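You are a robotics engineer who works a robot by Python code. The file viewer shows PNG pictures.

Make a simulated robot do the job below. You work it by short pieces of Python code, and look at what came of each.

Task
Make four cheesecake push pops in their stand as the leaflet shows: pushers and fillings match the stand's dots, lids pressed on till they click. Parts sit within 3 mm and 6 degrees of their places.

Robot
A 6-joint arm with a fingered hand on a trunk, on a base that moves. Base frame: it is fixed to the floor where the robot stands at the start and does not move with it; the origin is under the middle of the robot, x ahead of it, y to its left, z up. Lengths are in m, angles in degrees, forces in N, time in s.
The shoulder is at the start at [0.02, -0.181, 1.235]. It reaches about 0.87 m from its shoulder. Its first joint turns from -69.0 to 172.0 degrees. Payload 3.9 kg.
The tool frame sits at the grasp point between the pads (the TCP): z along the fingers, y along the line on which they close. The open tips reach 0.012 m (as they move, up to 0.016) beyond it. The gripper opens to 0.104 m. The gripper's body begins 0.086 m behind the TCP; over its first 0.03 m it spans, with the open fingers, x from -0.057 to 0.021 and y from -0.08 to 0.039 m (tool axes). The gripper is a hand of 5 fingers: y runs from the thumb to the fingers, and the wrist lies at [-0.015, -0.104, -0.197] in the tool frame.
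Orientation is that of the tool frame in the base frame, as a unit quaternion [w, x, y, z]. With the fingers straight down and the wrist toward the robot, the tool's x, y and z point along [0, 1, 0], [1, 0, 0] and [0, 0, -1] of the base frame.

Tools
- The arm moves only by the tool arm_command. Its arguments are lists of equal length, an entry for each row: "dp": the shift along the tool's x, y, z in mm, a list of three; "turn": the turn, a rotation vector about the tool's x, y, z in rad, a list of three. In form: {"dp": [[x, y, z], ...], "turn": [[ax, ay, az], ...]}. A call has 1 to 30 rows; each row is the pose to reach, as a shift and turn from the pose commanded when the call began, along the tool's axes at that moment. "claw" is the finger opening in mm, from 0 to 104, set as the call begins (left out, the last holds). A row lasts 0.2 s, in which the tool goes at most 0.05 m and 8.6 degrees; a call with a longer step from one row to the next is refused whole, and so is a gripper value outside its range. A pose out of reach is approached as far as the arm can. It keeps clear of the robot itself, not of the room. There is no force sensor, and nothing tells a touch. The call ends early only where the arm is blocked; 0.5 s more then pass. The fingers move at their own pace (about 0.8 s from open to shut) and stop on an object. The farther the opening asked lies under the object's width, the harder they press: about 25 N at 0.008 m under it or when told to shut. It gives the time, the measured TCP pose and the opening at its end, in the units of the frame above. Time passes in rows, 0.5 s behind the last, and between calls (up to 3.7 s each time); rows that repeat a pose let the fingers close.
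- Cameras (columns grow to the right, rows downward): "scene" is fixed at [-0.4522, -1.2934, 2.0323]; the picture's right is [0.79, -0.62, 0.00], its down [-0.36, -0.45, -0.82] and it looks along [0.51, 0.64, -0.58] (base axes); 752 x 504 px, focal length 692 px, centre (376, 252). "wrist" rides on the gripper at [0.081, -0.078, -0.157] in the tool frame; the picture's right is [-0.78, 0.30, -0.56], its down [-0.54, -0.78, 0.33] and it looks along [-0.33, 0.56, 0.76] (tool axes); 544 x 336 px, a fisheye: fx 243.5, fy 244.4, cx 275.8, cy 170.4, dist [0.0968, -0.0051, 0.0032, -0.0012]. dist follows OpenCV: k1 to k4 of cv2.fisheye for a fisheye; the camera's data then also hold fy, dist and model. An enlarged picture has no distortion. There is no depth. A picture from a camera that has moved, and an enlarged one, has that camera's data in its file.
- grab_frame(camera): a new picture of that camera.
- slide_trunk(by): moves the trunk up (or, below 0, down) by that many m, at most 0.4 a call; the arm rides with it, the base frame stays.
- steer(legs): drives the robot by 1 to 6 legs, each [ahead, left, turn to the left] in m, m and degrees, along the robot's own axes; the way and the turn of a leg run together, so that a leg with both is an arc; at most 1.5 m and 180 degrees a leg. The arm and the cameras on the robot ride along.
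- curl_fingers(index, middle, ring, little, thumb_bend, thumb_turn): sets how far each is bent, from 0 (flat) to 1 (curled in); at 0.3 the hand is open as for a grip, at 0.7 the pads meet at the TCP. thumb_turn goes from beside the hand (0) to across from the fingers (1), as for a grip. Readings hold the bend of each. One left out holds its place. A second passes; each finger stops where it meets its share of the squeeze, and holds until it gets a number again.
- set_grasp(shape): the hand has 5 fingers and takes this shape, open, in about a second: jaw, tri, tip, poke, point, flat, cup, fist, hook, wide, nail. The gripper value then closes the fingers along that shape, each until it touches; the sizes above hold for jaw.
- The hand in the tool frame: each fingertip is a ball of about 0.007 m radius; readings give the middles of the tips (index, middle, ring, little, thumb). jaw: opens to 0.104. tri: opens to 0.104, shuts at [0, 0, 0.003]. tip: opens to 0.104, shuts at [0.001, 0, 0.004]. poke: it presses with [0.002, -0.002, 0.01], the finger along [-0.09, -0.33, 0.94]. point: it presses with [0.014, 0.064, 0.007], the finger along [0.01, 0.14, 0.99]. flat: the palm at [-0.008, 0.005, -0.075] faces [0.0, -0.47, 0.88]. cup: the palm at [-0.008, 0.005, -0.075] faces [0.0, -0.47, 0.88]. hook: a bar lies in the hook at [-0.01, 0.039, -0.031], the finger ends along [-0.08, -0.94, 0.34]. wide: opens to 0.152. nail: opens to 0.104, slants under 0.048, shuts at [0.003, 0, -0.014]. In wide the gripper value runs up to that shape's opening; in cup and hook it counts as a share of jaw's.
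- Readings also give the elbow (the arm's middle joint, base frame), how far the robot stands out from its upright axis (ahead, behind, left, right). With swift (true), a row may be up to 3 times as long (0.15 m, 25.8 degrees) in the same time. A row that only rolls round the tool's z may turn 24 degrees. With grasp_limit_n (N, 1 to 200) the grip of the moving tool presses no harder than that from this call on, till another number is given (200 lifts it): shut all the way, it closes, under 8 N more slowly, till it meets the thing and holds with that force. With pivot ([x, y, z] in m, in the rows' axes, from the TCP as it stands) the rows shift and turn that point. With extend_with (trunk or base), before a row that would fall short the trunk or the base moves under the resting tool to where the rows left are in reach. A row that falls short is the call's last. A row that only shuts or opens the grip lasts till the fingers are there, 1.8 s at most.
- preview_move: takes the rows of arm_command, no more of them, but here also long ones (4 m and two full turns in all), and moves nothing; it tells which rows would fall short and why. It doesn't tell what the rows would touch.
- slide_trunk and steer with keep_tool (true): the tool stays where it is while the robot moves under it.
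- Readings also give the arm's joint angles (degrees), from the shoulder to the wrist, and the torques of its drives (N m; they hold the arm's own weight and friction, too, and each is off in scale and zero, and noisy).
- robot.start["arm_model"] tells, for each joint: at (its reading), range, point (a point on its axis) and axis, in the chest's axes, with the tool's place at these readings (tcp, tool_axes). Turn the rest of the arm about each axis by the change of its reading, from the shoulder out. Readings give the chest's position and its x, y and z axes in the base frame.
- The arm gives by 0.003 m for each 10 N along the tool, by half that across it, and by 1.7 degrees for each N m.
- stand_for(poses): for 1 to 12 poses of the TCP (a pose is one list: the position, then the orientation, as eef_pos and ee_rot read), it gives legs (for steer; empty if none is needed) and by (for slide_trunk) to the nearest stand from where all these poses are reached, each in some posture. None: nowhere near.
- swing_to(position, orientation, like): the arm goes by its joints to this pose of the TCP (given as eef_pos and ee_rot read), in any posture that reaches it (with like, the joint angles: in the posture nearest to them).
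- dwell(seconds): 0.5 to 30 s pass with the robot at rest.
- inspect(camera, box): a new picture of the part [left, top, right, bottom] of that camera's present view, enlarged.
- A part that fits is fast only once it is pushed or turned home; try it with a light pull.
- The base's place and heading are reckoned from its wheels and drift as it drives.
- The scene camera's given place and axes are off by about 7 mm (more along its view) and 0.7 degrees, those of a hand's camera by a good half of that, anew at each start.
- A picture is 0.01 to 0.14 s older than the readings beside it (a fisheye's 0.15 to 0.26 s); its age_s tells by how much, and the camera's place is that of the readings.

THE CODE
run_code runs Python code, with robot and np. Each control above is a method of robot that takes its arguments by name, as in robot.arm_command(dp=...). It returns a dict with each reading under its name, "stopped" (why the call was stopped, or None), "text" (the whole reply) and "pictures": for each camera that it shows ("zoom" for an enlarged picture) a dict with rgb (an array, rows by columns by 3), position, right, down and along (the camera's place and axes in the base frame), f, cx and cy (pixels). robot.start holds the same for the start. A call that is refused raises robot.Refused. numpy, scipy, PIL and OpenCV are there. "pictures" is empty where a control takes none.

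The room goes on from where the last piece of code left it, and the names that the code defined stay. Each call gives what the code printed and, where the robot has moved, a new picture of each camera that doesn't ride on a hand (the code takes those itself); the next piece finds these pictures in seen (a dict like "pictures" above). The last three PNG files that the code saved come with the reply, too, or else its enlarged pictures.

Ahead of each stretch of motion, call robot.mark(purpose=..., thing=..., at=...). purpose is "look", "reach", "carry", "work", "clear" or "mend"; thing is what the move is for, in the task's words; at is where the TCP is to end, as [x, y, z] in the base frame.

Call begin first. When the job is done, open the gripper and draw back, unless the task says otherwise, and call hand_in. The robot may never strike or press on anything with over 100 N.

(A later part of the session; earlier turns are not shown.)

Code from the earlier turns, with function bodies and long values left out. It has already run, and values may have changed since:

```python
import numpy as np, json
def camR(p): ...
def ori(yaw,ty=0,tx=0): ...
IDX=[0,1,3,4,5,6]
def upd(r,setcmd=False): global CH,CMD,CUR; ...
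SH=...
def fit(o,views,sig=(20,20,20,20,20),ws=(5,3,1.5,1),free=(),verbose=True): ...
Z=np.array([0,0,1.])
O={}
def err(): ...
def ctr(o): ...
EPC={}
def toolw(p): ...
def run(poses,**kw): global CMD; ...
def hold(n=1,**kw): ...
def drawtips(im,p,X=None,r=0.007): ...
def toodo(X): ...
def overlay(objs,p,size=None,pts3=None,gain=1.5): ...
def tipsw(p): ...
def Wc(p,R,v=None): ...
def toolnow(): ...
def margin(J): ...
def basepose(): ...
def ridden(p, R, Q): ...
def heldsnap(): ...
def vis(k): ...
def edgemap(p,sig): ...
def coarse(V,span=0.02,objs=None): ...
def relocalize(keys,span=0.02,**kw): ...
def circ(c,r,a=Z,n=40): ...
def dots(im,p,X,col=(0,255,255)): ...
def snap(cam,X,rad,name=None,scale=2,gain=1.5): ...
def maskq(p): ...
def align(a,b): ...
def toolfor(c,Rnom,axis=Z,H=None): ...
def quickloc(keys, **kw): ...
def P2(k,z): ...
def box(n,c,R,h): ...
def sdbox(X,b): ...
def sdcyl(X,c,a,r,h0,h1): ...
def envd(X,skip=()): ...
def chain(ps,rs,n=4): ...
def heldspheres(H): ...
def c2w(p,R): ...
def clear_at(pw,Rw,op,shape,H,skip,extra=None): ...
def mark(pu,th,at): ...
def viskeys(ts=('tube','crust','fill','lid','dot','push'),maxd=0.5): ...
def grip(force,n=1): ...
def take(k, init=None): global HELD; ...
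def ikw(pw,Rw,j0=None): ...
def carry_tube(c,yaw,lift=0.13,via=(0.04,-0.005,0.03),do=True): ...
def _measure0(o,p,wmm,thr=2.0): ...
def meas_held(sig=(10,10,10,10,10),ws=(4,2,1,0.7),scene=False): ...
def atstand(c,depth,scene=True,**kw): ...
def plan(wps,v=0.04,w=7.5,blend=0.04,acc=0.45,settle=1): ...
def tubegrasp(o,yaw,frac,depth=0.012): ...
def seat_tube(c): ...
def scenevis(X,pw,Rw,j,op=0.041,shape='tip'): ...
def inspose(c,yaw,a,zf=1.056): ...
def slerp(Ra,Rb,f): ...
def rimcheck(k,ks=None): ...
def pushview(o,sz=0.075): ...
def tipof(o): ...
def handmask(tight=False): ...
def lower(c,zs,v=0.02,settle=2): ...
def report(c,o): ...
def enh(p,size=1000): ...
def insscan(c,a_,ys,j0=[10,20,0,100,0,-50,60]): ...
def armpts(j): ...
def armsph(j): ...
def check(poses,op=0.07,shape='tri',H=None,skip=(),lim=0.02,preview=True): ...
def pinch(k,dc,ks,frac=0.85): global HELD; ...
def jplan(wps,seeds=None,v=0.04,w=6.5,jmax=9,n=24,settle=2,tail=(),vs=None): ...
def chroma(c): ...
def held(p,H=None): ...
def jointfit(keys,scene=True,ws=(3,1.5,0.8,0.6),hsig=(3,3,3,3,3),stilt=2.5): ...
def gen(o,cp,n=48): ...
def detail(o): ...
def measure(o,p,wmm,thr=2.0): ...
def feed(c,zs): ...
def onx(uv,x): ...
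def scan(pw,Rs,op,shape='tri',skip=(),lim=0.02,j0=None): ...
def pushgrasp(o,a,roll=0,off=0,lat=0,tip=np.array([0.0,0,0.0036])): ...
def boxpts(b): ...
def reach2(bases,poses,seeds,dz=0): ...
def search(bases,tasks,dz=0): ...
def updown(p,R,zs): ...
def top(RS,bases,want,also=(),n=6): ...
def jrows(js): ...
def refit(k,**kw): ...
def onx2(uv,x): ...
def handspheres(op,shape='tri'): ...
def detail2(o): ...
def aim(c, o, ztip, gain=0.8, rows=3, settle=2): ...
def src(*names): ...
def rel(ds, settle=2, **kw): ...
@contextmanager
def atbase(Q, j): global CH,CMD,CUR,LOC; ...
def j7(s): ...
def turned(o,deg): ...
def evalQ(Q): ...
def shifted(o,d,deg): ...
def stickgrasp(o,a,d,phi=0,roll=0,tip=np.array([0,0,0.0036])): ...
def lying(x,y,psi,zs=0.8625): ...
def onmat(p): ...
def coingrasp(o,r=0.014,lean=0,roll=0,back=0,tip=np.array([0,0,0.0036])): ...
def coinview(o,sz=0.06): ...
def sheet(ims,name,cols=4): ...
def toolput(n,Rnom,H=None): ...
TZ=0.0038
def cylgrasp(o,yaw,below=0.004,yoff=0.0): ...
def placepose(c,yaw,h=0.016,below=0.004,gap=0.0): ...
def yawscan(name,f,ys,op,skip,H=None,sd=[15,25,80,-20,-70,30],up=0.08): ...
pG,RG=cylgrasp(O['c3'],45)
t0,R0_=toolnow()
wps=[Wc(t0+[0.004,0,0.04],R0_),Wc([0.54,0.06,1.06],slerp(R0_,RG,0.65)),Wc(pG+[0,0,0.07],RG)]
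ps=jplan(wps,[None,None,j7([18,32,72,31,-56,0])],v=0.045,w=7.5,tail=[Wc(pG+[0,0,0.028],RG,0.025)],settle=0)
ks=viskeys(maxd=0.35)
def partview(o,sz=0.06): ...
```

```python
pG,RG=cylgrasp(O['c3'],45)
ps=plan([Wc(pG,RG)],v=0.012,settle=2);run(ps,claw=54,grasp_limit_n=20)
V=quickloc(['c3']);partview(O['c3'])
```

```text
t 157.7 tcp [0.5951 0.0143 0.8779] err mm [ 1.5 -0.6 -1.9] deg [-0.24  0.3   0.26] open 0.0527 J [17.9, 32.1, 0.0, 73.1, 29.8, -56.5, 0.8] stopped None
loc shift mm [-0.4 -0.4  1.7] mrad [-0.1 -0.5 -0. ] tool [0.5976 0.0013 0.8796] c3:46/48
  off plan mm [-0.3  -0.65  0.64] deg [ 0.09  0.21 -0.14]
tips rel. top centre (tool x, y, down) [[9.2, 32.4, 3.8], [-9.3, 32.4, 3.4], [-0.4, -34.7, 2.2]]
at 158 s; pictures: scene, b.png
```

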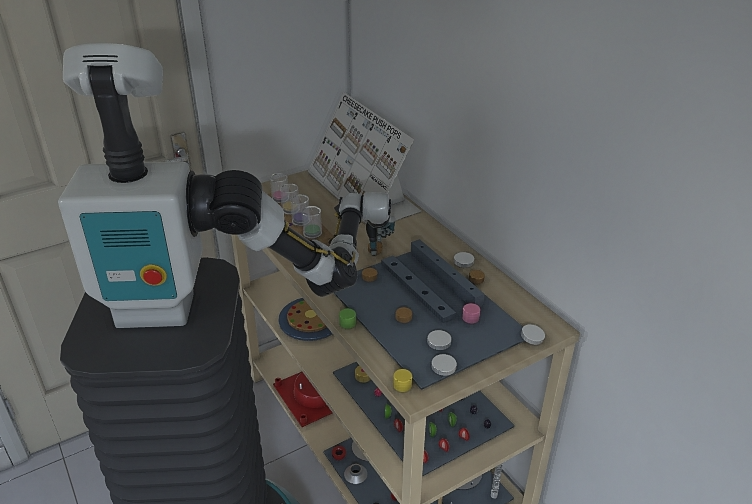

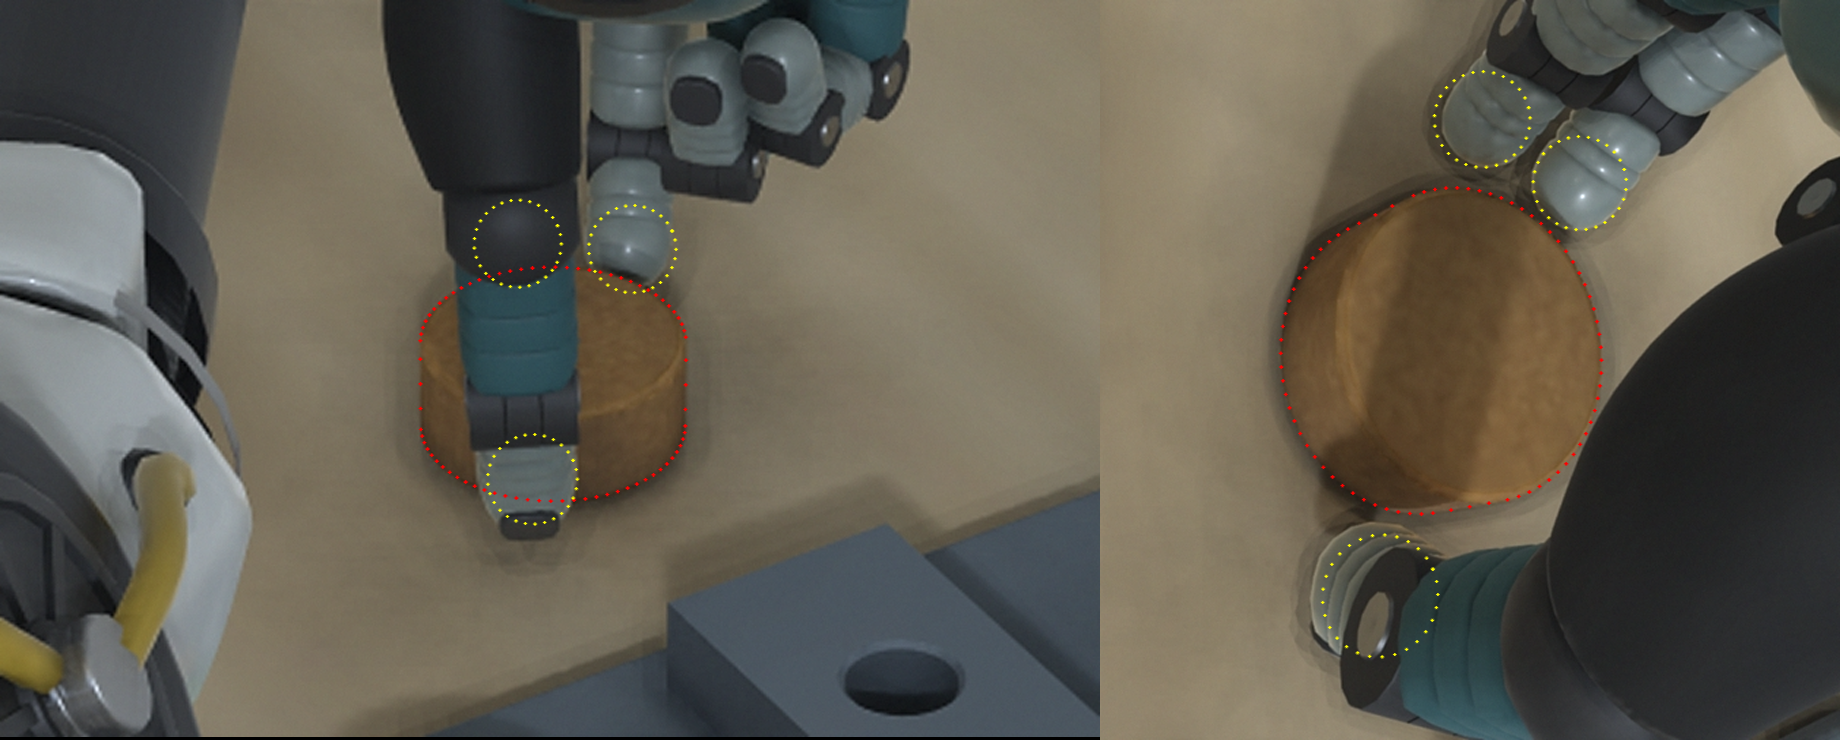

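```python
rel([[0,0,-0.0007]],settle=1,claw=0,grasp_limit_n=5)
print(CUR['fingertips'])
t,R=toolnow();o=O.pop('c3');HELD=dict(t='crust',c=R.T@(o['c']-t),a=R.T@o['a'],k='c3',col='crust')
o,ph=meas_held(scene=True,sig=(3,3,3,30,30),ws=(3,1.5,0.8));partview(o)
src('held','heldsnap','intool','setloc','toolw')
```

```text
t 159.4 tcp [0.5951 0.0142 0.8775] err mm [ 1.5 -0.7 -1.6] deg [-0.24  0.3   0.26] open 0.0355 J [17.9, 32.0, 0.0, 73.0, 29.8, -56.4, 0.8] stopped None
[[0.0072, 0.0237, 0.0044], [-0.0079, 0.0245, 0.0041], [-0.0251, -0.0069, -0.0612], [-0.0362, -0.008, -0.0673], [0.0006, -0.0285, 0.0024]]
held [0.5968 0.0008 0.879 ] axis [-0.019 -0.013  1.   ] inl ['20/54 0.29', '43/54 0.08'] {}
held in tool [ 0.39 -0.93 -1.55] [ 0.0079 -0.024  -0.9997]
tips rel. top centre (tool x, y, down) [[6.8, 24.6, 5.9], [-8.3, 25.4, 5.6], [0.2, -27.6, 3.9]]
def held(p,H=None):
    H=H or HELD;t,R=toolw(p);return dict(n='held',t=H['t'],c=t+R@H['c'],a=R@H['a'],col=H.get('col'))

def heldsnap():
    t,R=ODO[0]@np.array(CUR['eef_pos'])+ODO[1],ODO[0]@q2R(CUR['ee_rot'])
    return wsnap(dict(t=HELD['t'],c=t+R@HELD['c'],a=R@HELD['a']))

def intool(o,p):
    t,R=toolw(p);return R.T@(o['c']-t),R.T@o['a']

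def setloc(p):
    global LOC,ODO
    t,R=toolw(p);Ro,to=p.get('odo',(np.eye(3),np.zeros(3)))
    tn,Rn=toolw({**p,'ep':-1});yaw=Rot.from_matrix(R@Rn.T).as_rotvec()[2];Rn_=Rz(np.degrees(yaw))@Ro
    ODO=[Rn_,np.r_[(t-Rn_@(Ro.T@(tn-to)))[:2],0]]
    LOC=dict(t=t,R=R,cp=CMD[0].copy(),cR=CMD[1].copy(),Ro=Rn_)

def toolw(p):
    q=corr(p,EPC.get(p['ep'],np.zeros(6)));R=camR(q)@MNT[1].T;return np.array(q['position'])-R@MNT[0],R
at 159 s; pictures: scene, b.png
```

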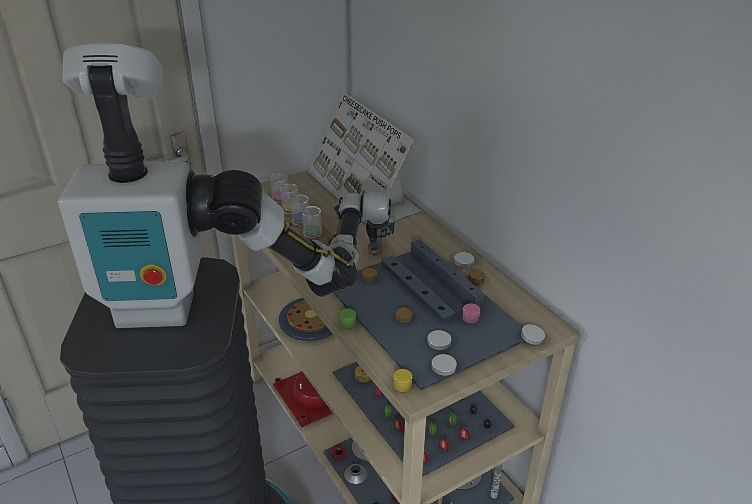

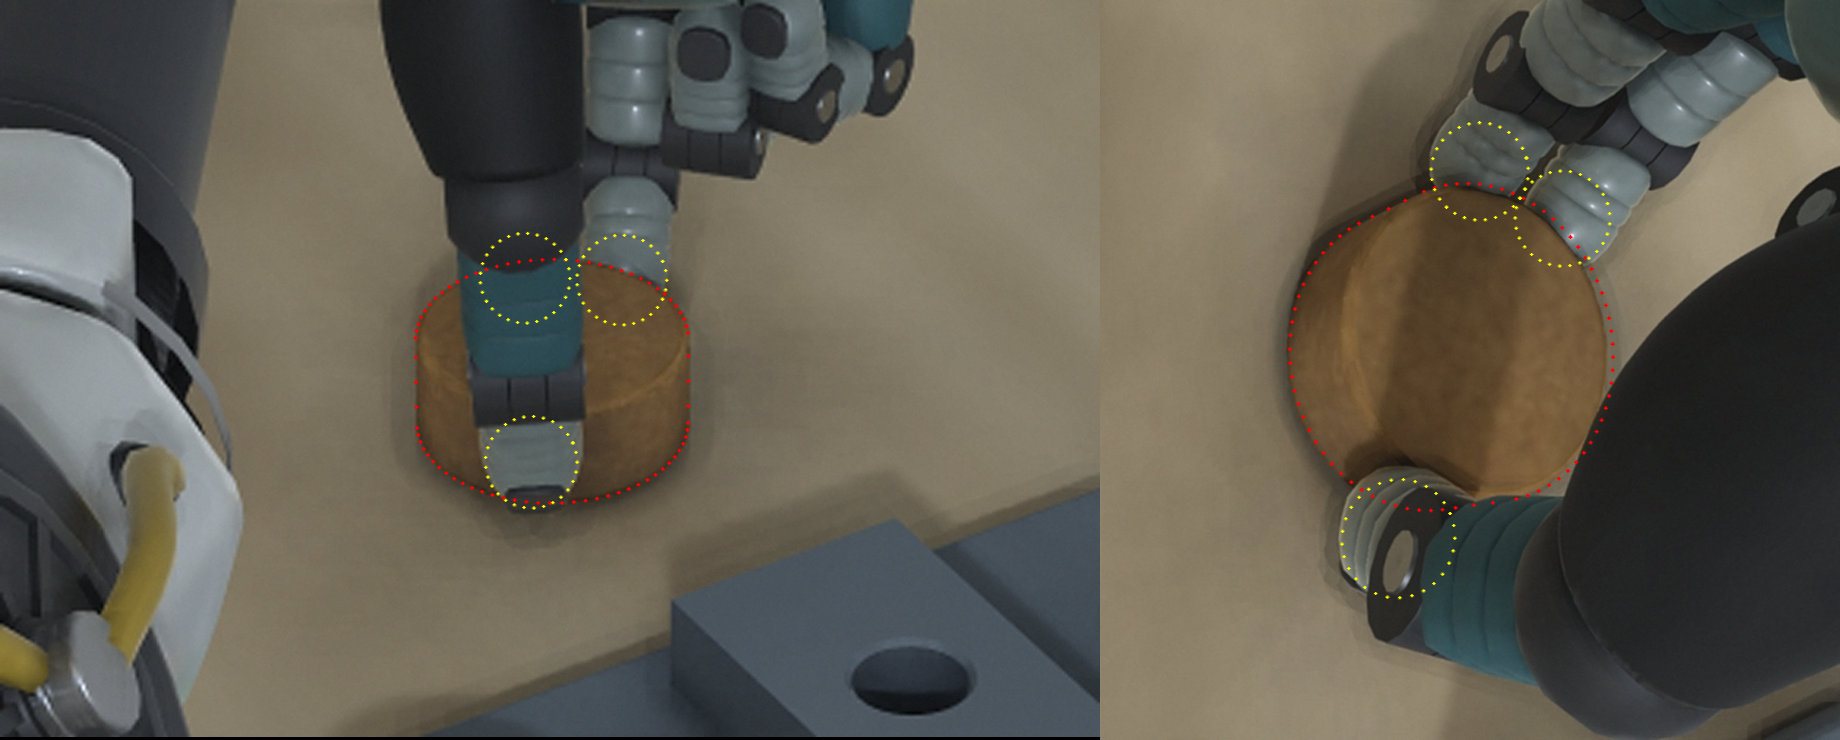

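```python
def sync():
    p0=heldsnap() if HELD else snap('wrist',toolnow()[0],0.05);EPC.pop(p0['ep'],None)
    t,R=toolnow();tn,Rn_=toolw(p0);EPC[p0['ep']]=np.r_[camR(p0).T@(t-tn),0,0,0]
sync();o,ph=meas_held(scene=False,sig=(3,3,3,30,30),ws=(3,1.5,0.8,0.5))
o2=fit(o,[snap('scene',ctr(o),0.04)],sig=(1,1,1,30,30),ws=(1.5,0.8));partview(o)
def carryplan(c,yaw,gap=0.007,via=None,seeds=None,lift=0.035,v=0.042):
    h=SH[HELD['t']]['h'];tc_=O['T'+c]['c'];t0,R0_=toolnow()
    pI,RI=toolfor(tc_+[0,0,0.001+h+gap],ori(yaw))
    wps=[Wc(t0+[0,0,lift],R0_,0.02)]+[Wc(np.array(p_),slerp(R0_,RI,f)) for p_,f in (via or [])]+[Wc(pI+[0,0,0.022],RI)]
    ps=jplan(wps,seeds,v=v,w=7.5,tail=[Wc(pI,RI,0.013)]);check(ps,0.04,'tri',H=HELD,lim=0.03,skip=('table','mat'));return ps,pI,RI
ps,pI,RI=carryplan('pink',35,via=[([0.57,0.07,1.02],0.3),([0.49,0.21,1.085],0.8)])
```

```text
held [0.5973 0.0011 0.8788] axis [0.013 0.003 1.   ] inl ['28/54 0.04'] {}
held in tool [ 0.1  -0.4   0.08] [-0.003   0.0102 -0.9999]
held [0.5971 0.0012 0.8789] axis [-0.012  0.004  1.   ] inl ['43/54 0.13'] {}
tips rel. top centre (tool x, y, down) [[7.1, 24.1, 4.3], [-8.0, 24.9, 4.0], [0.5, -28.1, 2.3]]
rows 17 ik err 0.0 margin 16 max step [5. 6. 4. 7. 6. 2.] end [ 46.  -7.  71. -19. -82.  20.]
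  near: {'Tpink': '7mm held r14', 'Tyellow': '27mm held r9'}
   every row is in reach
at 159 s; pictures: scene, b.png
```

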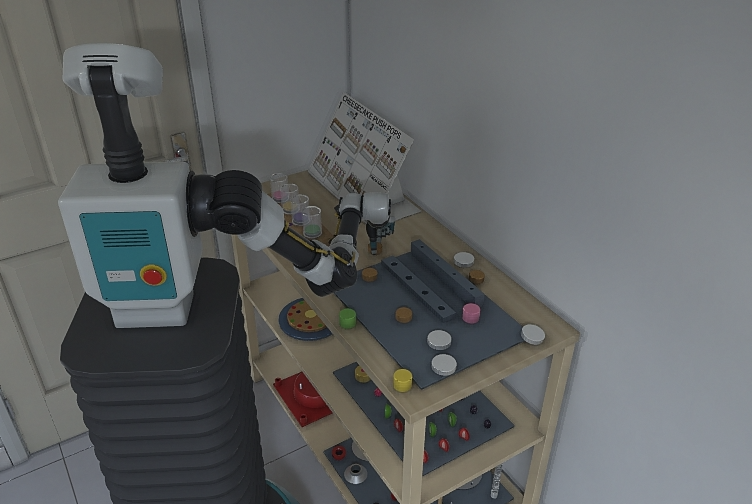

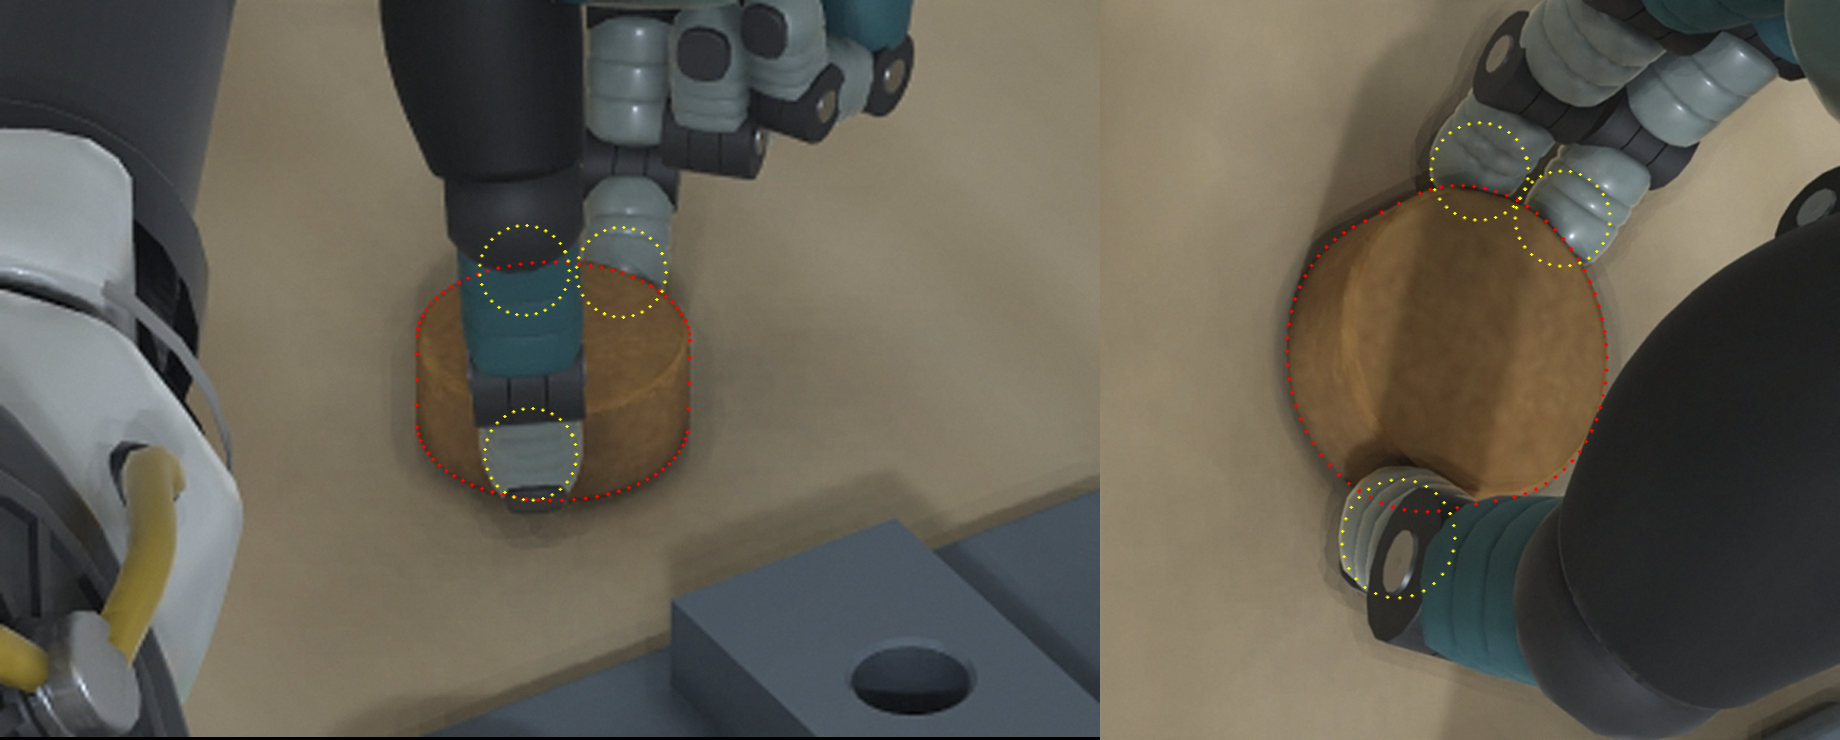

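```python
mark('carry','crust',pI-[0,0,0.011])
run(ps)
def overtube(c,first=False,hs=(1.5,1.5,1.5,15,15)):
    ks=viskeys(maxd=0.42)
    if first: relocalize(ks,span=0.006)
    o,V=jointfit(ks,hsig=hs,ws=(3,1.5,0.8,0.6) if first else (2,1,0.6));h=SH[o['t']]['h'];tc_=O['T'+c]['c']
    d=o['c']-o['a']*h-tc_-[0,0,0.001];print('bottom - rim top (mm)',np.round(d*1e3,2),'tilt deg',np.round(np.degrees(o['a'][:2]),1))
    X=tc_+[0,0,0.004];ps_=snap('scene',X,0.04);pw=snap('wrist',X,0.045)
    sheet([overlay([o,O['T'+c]],ps_,1100),overlay([o,O['T'+c]],pw,740)],'b.png',2);return o,d
o,d=overtube('pink',True)
```

```text
t 163.7 tcp [0.4434 0.2788 1.0621] err mm [ 0.1 -1.4 -1.9] deg [0.1  0.18 0.17] open 0.0354 J [45.5, -6.9, 0.0, 72.0, -19.0, -82.0, 19.3] stopped None
coarse [-0.002  0.002  0.   ]
loc shift mm [-0.6 -1.3  0.1] mrad [-1.4  0.2  2. ] tool [0.4511 0.2681 1.0642] dpink:24/24 dyellow:24/24 Tpink:56/62 Tyellow:73/84
  off plan mm [-0.06  0.05  0.15] deg [-0.02 -0.01 -0.03]
joint: tool [0.4511 0.2682 1.0643] dpink:24/24(0.05) dyellow:24/24(0.05) Tpink:57/61(0.09) Tyellow:77/83(0.10) held:29/29(0.05) held:35/35(0.03)
  held in tool [-0.06 -0.69  1.1 ] [-0.013  -0.0339 -0.9993] world axis [-0.0341 -0.0365  0.9988]
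bottom - rim top (mm) [-0.61 -0.82  6.55] tilt deg [-2.  -2.1]
at 164 s; pictures: scene, b.png
```

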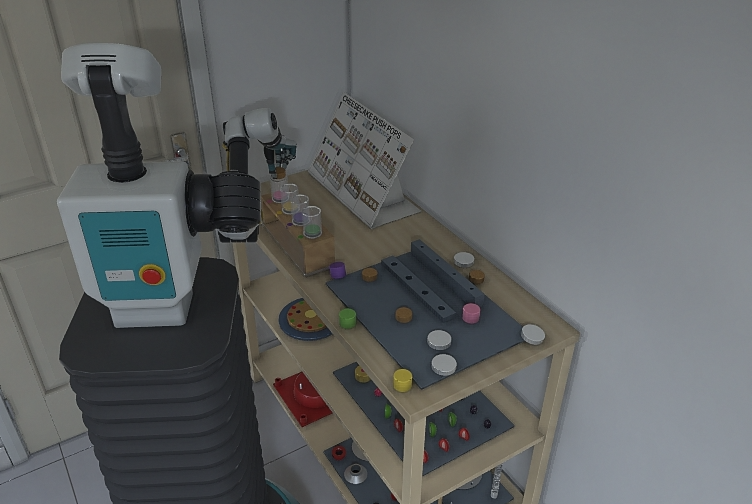

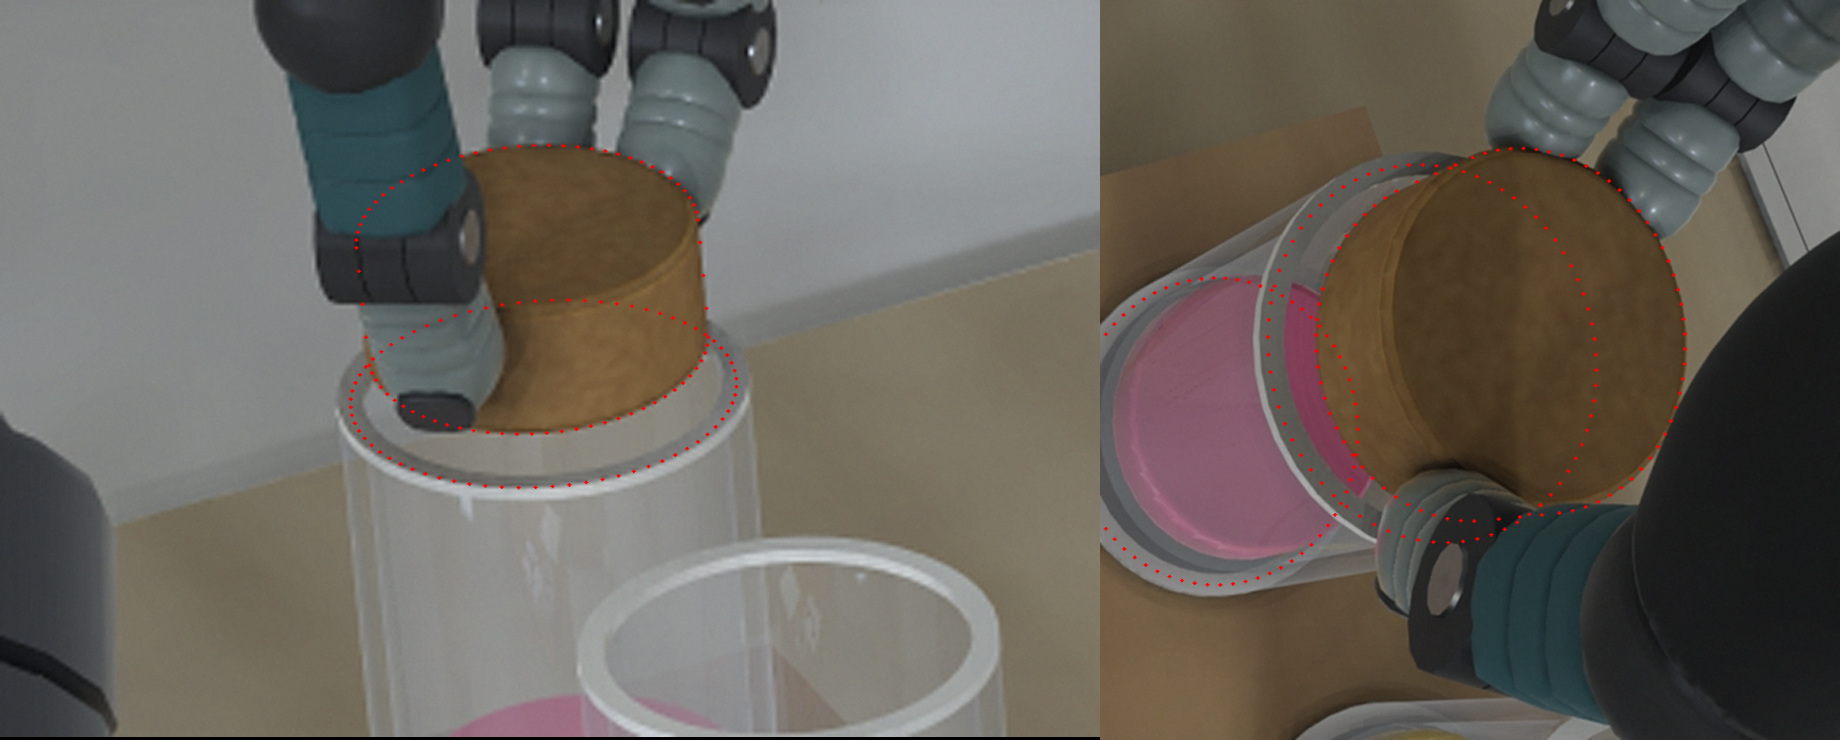

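```python
def toheight(c,gaps,settle=2,lat=1.0):
    # level the held part and bring its bottom to these heights over the rim, on the tube's axis
    h=SH[HELD['t']]['h'];tc_=O['T'+c]['c'];t0,Rn=toolnow();b=t0+Rn@(HELD['c']-HELD['a']*h);xy=b[:2]+(tc_[:2]-b[:2])*lat
    ps=[Wc(*toolfor(np.r_[xy,tc_[2]+0.001+h+g],Rn)) for g in gaps];return run(ps+[ps[-1]]*settle)
toheight('pink',[0.004,0.002],lat=0.8)
o,d=overtube('pink')
```

```text
t 164.6 tcp [0.4441 0.2804 1.0581] err mm [-0.2 -1.1 -1.3] deg [-0.17  0.13  0.37] open 0.033 J [47.6, -6.6, 0.0, 68.1, -18.2, -83.2, 19.5] stopped None
  off plan mm [-0.19  0.46 -0.31] deg [-0.18 -0.01  0.06]
joint: tool [0.452  0.2699 1.0594] dpink:24/24(0.05) dyellow:24/24(0.04) Tpink:56/59(0.08) Tyellow:66/74(0.06) held:27/28(0.02) held:37/37(0.04)
  held in tool [-0.44 -0.53  1.28] [-0.0063 -0.0348 -0.9994] world axis [-0.0046  0.0083  1.    ]
bottom - rim top (mm) [ 0.13 -0.06  1.49] tilt deg [-0.3  0.5]
at 165 s; pictures: scene, b.png
```

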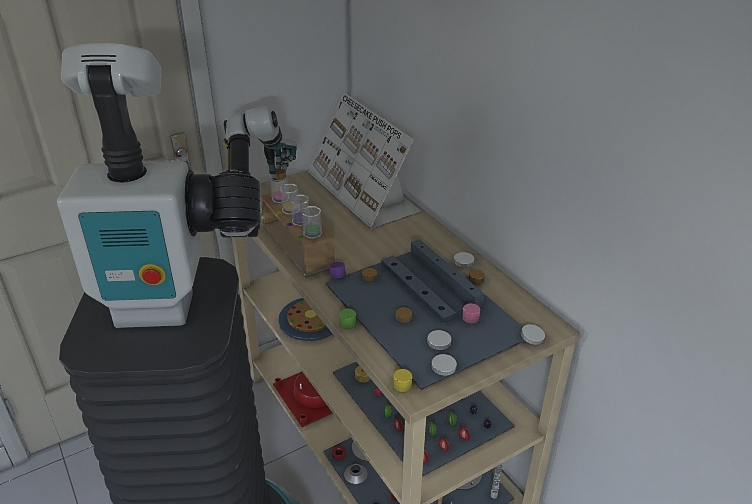

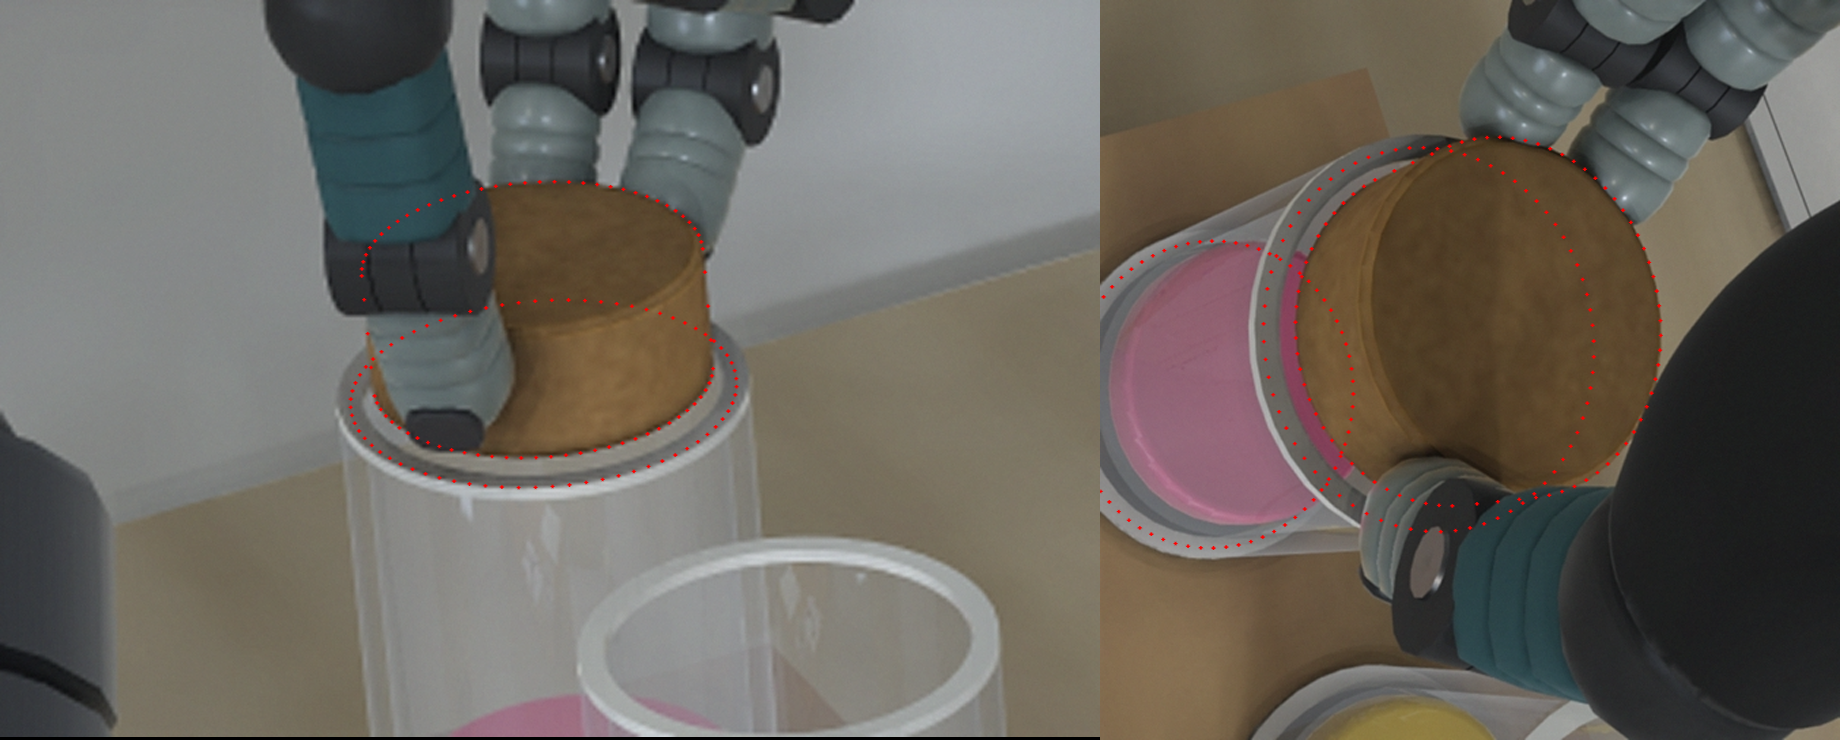

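```python
rel([[0,0,-0.003],[0,0,-0.006]],settle=2)
o,d=overtube('pink')
```

```text
t 165.6 tcp [0.4451 0.2799 1.0523] err mm [ 0.8 -1.6 -1.1] deg [-0.17  0.13  0.37] open 0.033 J [47.0, -6.6, 0.0, 68.0, -18.3, -82.5, 19.6] stopped None
  off plan mm [-0.57 -0.76  0.26] deg [ 0.03 -0.06  0.01]
joint: tool [0.4514 0.2692 1.0537] dpink:24/24(0.04) dyellow:24/24(0.04) Tpink:53/61(0.06) Tyellow:67/75(0.05) held:26/26(0.08) held:16/20(0.20)
  held in tool [-0.86  0.81  0.84] [-0.0556  0.0379 -0.9977] world axis [0.0821 0.0092 0.9966]
bottom - rim top (mm) [-0.49 -0.37 -3.75] tilt deg [4.7 0.5]
at 166 s; pictures: scene, b.png
```

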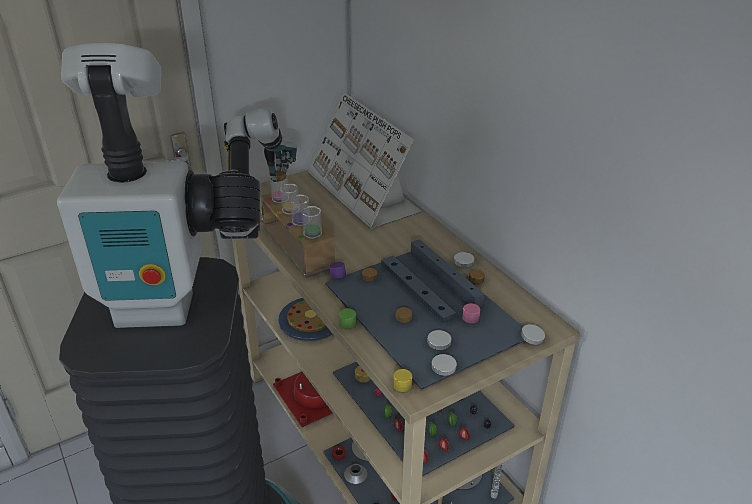

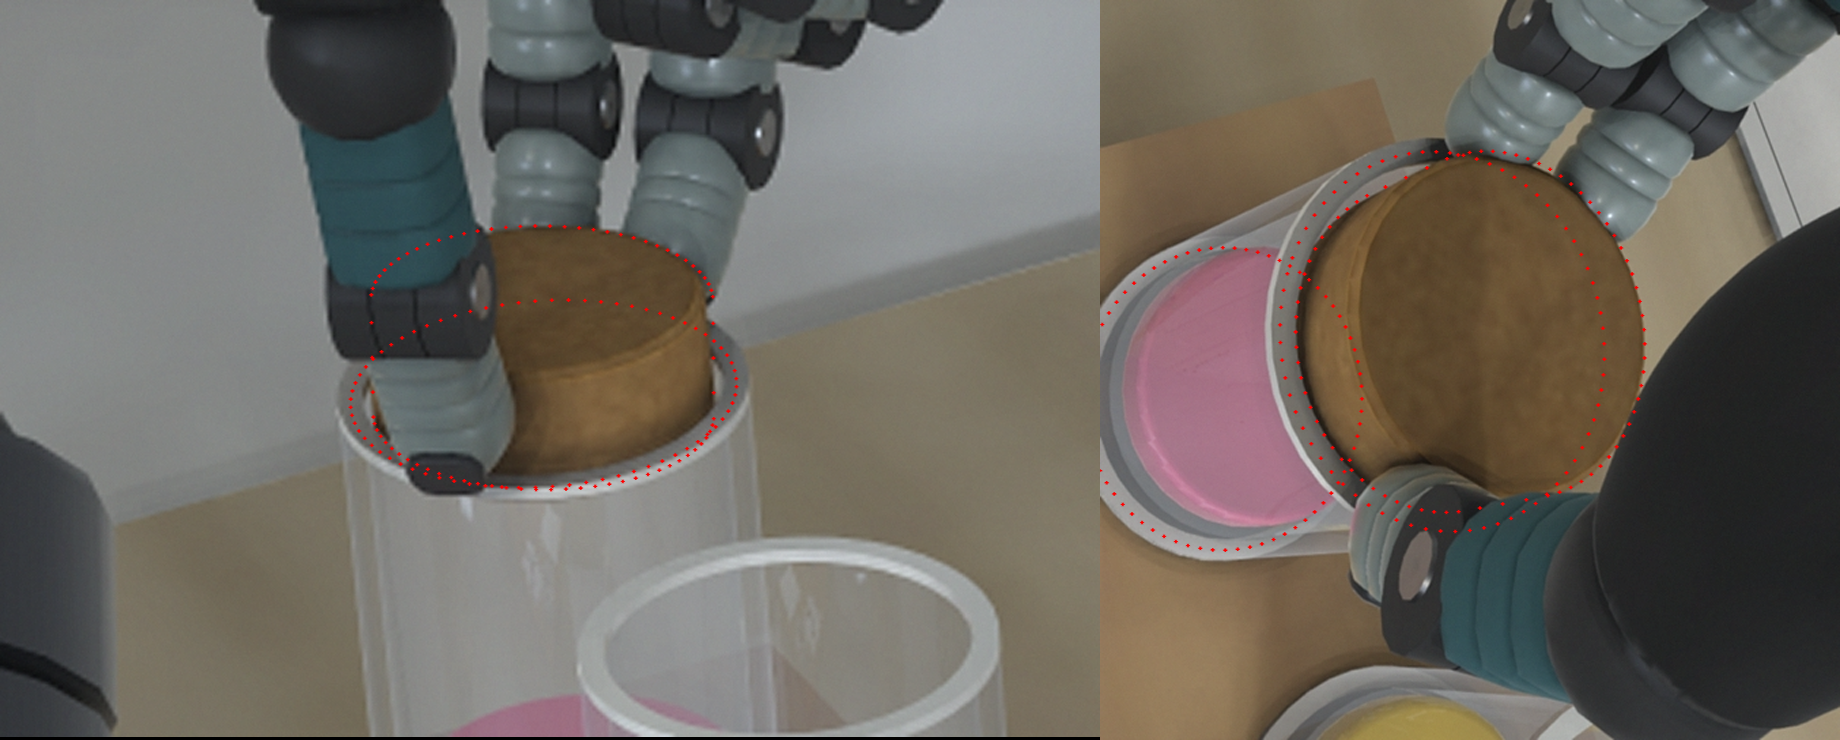

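```python
mark('clear','crust',toolnow()[0])
hold(2,claw=56);HELD=None
def intube(c,t,ztop,col=None):
    ks=viskeys(maxd=0.42);quickloc(ks);tc_=O['T'+c]['c'];o=dict(n=t,t=t,c=np.r_[tc_[:2],ztop],a=Z.copy(),col=col)
    ps_=snap('scene',tc_-[0,0,0.035],0.05);pw=snap('wrist',tc_-[0,0,0.035],0.055)
    try: o=fit(o,[ps_,pw],sig=(1,1,3,30,30),ws=(3,1.5,0.8));print('top z %.4f'%o['c'][2],'off axis',np.round((o['c']-tc_)[:2]*1e3,1),'tilt',np.round(np.degrees(o['a'][:2]),1))
    except Exception as e: print('no fit',e)
    sheet([overlay([o],ps_,1100),overlay([o],pw,740)],'b.png',2);return o
o=intube('pink','crust',0.999,'crust')
```

```text
t 167.0 tcp [0.4452 0.2798 1.0523] err mm [ 0.9 -1.7 -1.1] deg [-0.17  0.13  0.37] open 0.0567 J [47.0, -6.5, 0.0, 68.0, -18.3, -82.5, 19.6] stopped None
loc shift mm [ 0.1  0.5 -0.1] mrad [-1.  -0.5  0.3] tool [0.4517 0.2693 1.0535] dpink:24/24 dyellow:24/24 Tpink:72/78 Tyellow:65/71
  off plan mm [ 0.29  0.16 -0.16] deg [-0.02  0.02  0.01]
crust [0.4521 0.2686 1.0016] axis [-0.023 -0.013  1.   ] inl ['19/54 0.09', '37/54 0.05'] {}
top z 1.0016 off axis [ 0.4 -0.5] tilt [-1.3 -0.7]
at 167 s; pictures: scene, b.png
```

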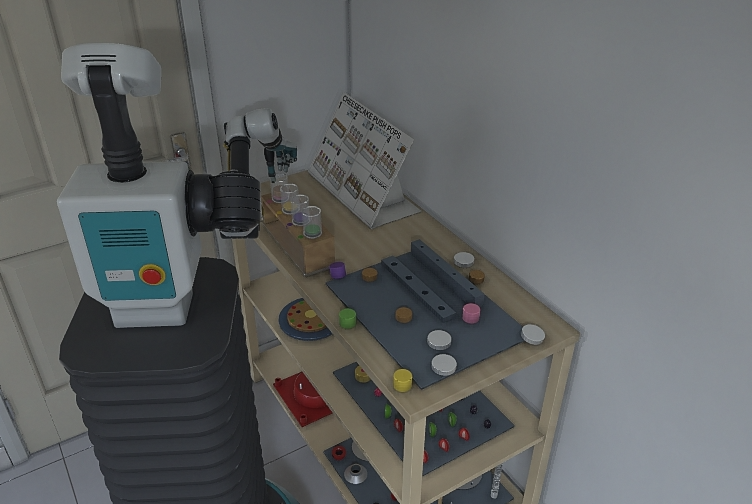

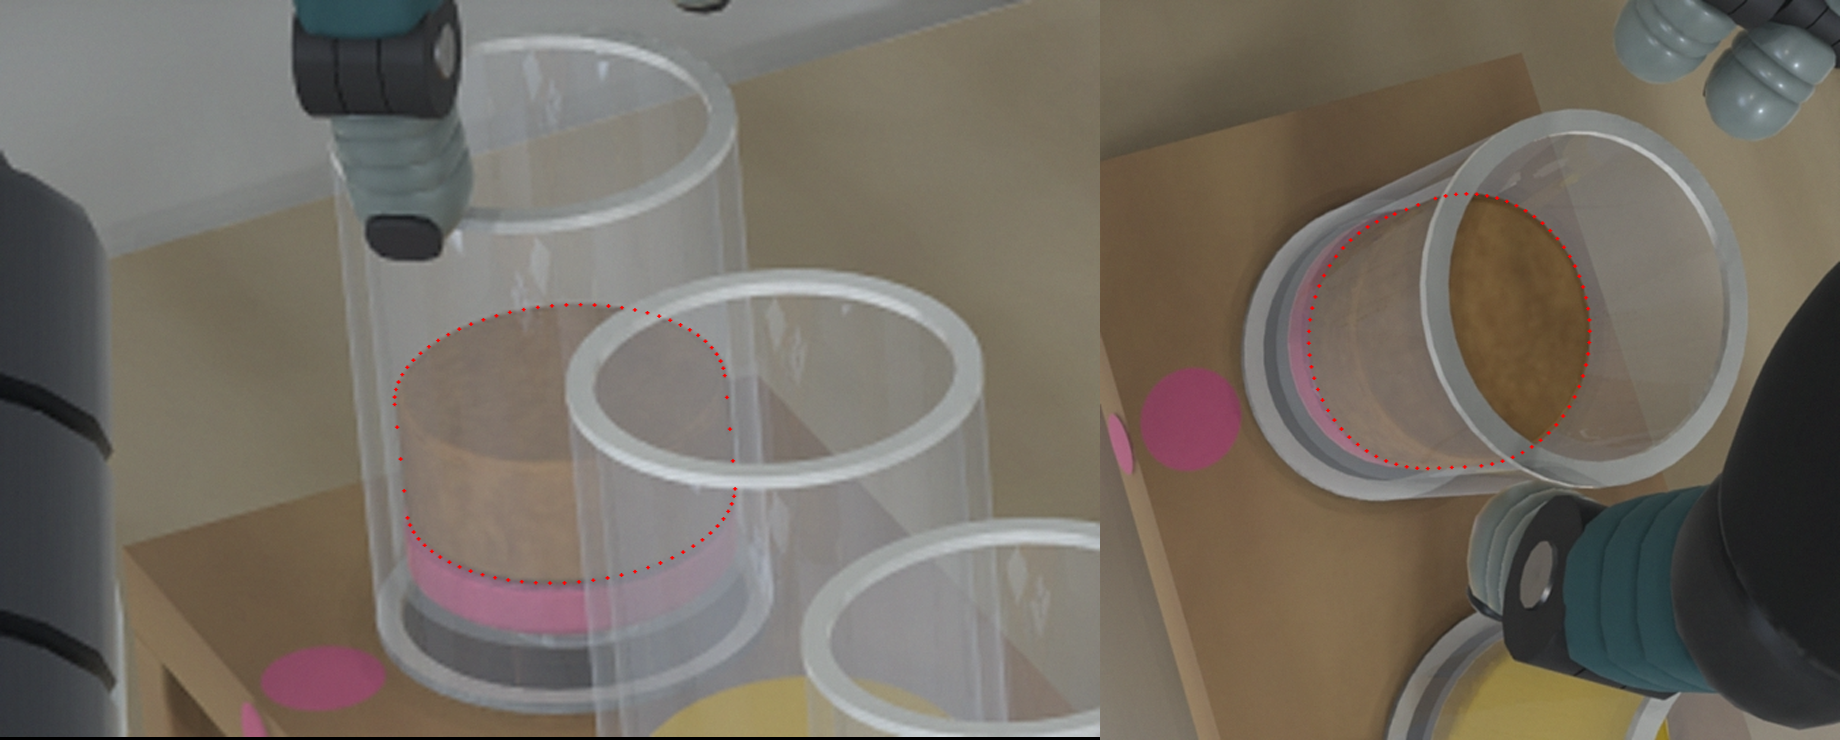

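```python
SH['disc']=dict(r=SH['push']['r'],h=SH['push']['h'])
for c in('yellow','purple','green'):
    tc_=O['T'+c]['c'];o=dict(n=c,t='disc',c=np.r_[tc_[:2],0.985],a=Z.copy(),col=c);ps_=snap('scene',o['c'],0.035)
    try: fit(o,[ps_],sig=(0.3,0.3,3,5,5),ws=(3,1.5,0.8))
    except Exception as e: print(c,e)
def reachplan(k,yaw,via=(),seeds=None,hover=0.024,below=0.0047,op=0.056,lift=0.025,v=0.045):
    pG,RG=cylgrasp(O[k],yaw,below);t0,R0_=toolnow();ax=O[k]['a']
    wps=[Wc(t0+[0,0,lift],R0_,0.025)]+[Wc(np.array(p_),slerp(R0_,RG,f)) for p_,f in via]+[Wc(pG+ax*(hover+0.04),RG)]
    ps=jplan(wps,seeds,v=v,w=7.5,tail=[Wc(pG+ax*hover,RG,0.022)]);check(ps,op,'tri',lim=0.03,skip=('table','mat'));return ps,pG,RG
ps,pG,RG=reachplan('c4',-3,via=[([0.53,0.15,1.08],0.25),([0.68,-0.15,1.01],0.8)])
```

```text
yellow [0.4405 0.1969 0.9848] axis [0.014 0.007 1.   ] inl ['35/52 0.07'] {}
purple [0.4297 0.1278 0.9851] axis [0.01  0.013 1.   ] inl ['38/52 0.10'] {}
green [0.4195 0.0561 0.9847] axis [0.009 0.015 1.   ] inl ['52/52 0.09'] {}
rows 23 ik err 0.0 margin 16 max step [4. 6. 6. 5. 6. 4.] end [ 14.  53.  48.  32. -45.  35.]
  near: {'highbar': '11mm thumb r20', 'c4': '17mm middle r20', 'Tpink': '10mm index r0', 'Tyellow': '26mm thumb r0'}
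   every row is in reach
at 167 s; pictures: scene, 886_zoom.png, 887_zoom.png, 888_zoom.png
```

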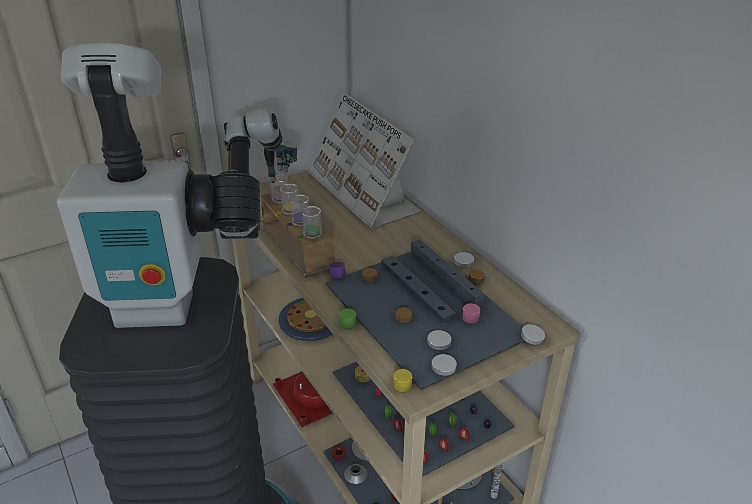

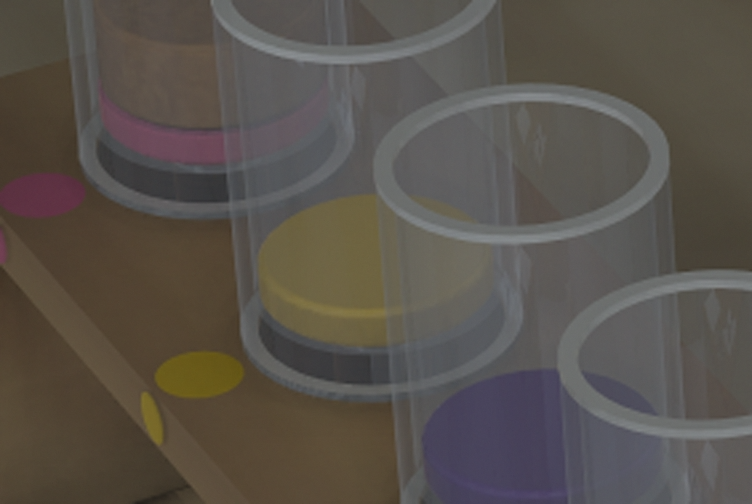

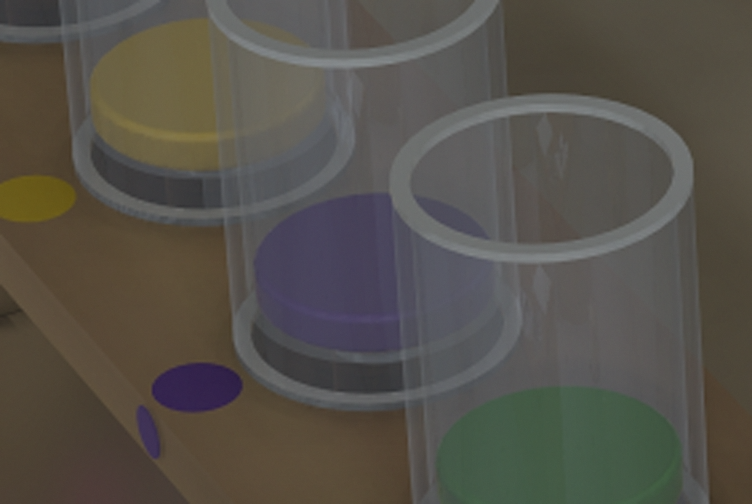

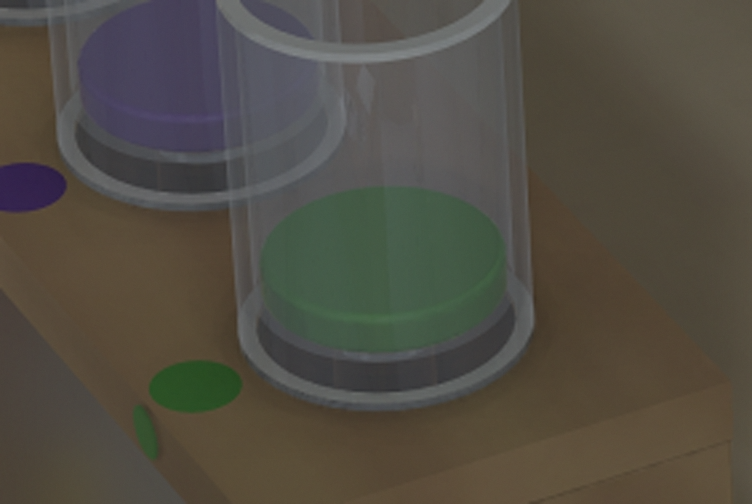

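```python
mark('reach','crust',pG)
run(ps,claw=52)
ks=viskeys(maxd=0.35);print(ks);V=relocalize(ks,span=0.008);partview(O['c4'])
```

```text
t 172.3 tcp [ 0.7321 -0.2644  0.9001] err mm [ 2.4  1.5 -2.1] deg [-0.01  0.16  0.3 ] open 0.0516 J [14.7, 52.8, 0.0, 48.9, 31.0, -46.3, 35.2] stopped None
['c4', 'lA']
coarse [0.002 0.001 0.   ]
loc shift mm [-2.5 -1.   0.9] mrad [-0.2 -0.2 -0. ] tool [ 0.7298 -0.2797  0.9017] c4:45/45 lA:53/54
tips rel. top centre (tool x, y, down) [[12.3, 33.8, -18.8], [-4.2, 34.2, -18.8], [2.8, -32.3, -19.4]]
at 172 s; pictures: scene, b.png
```

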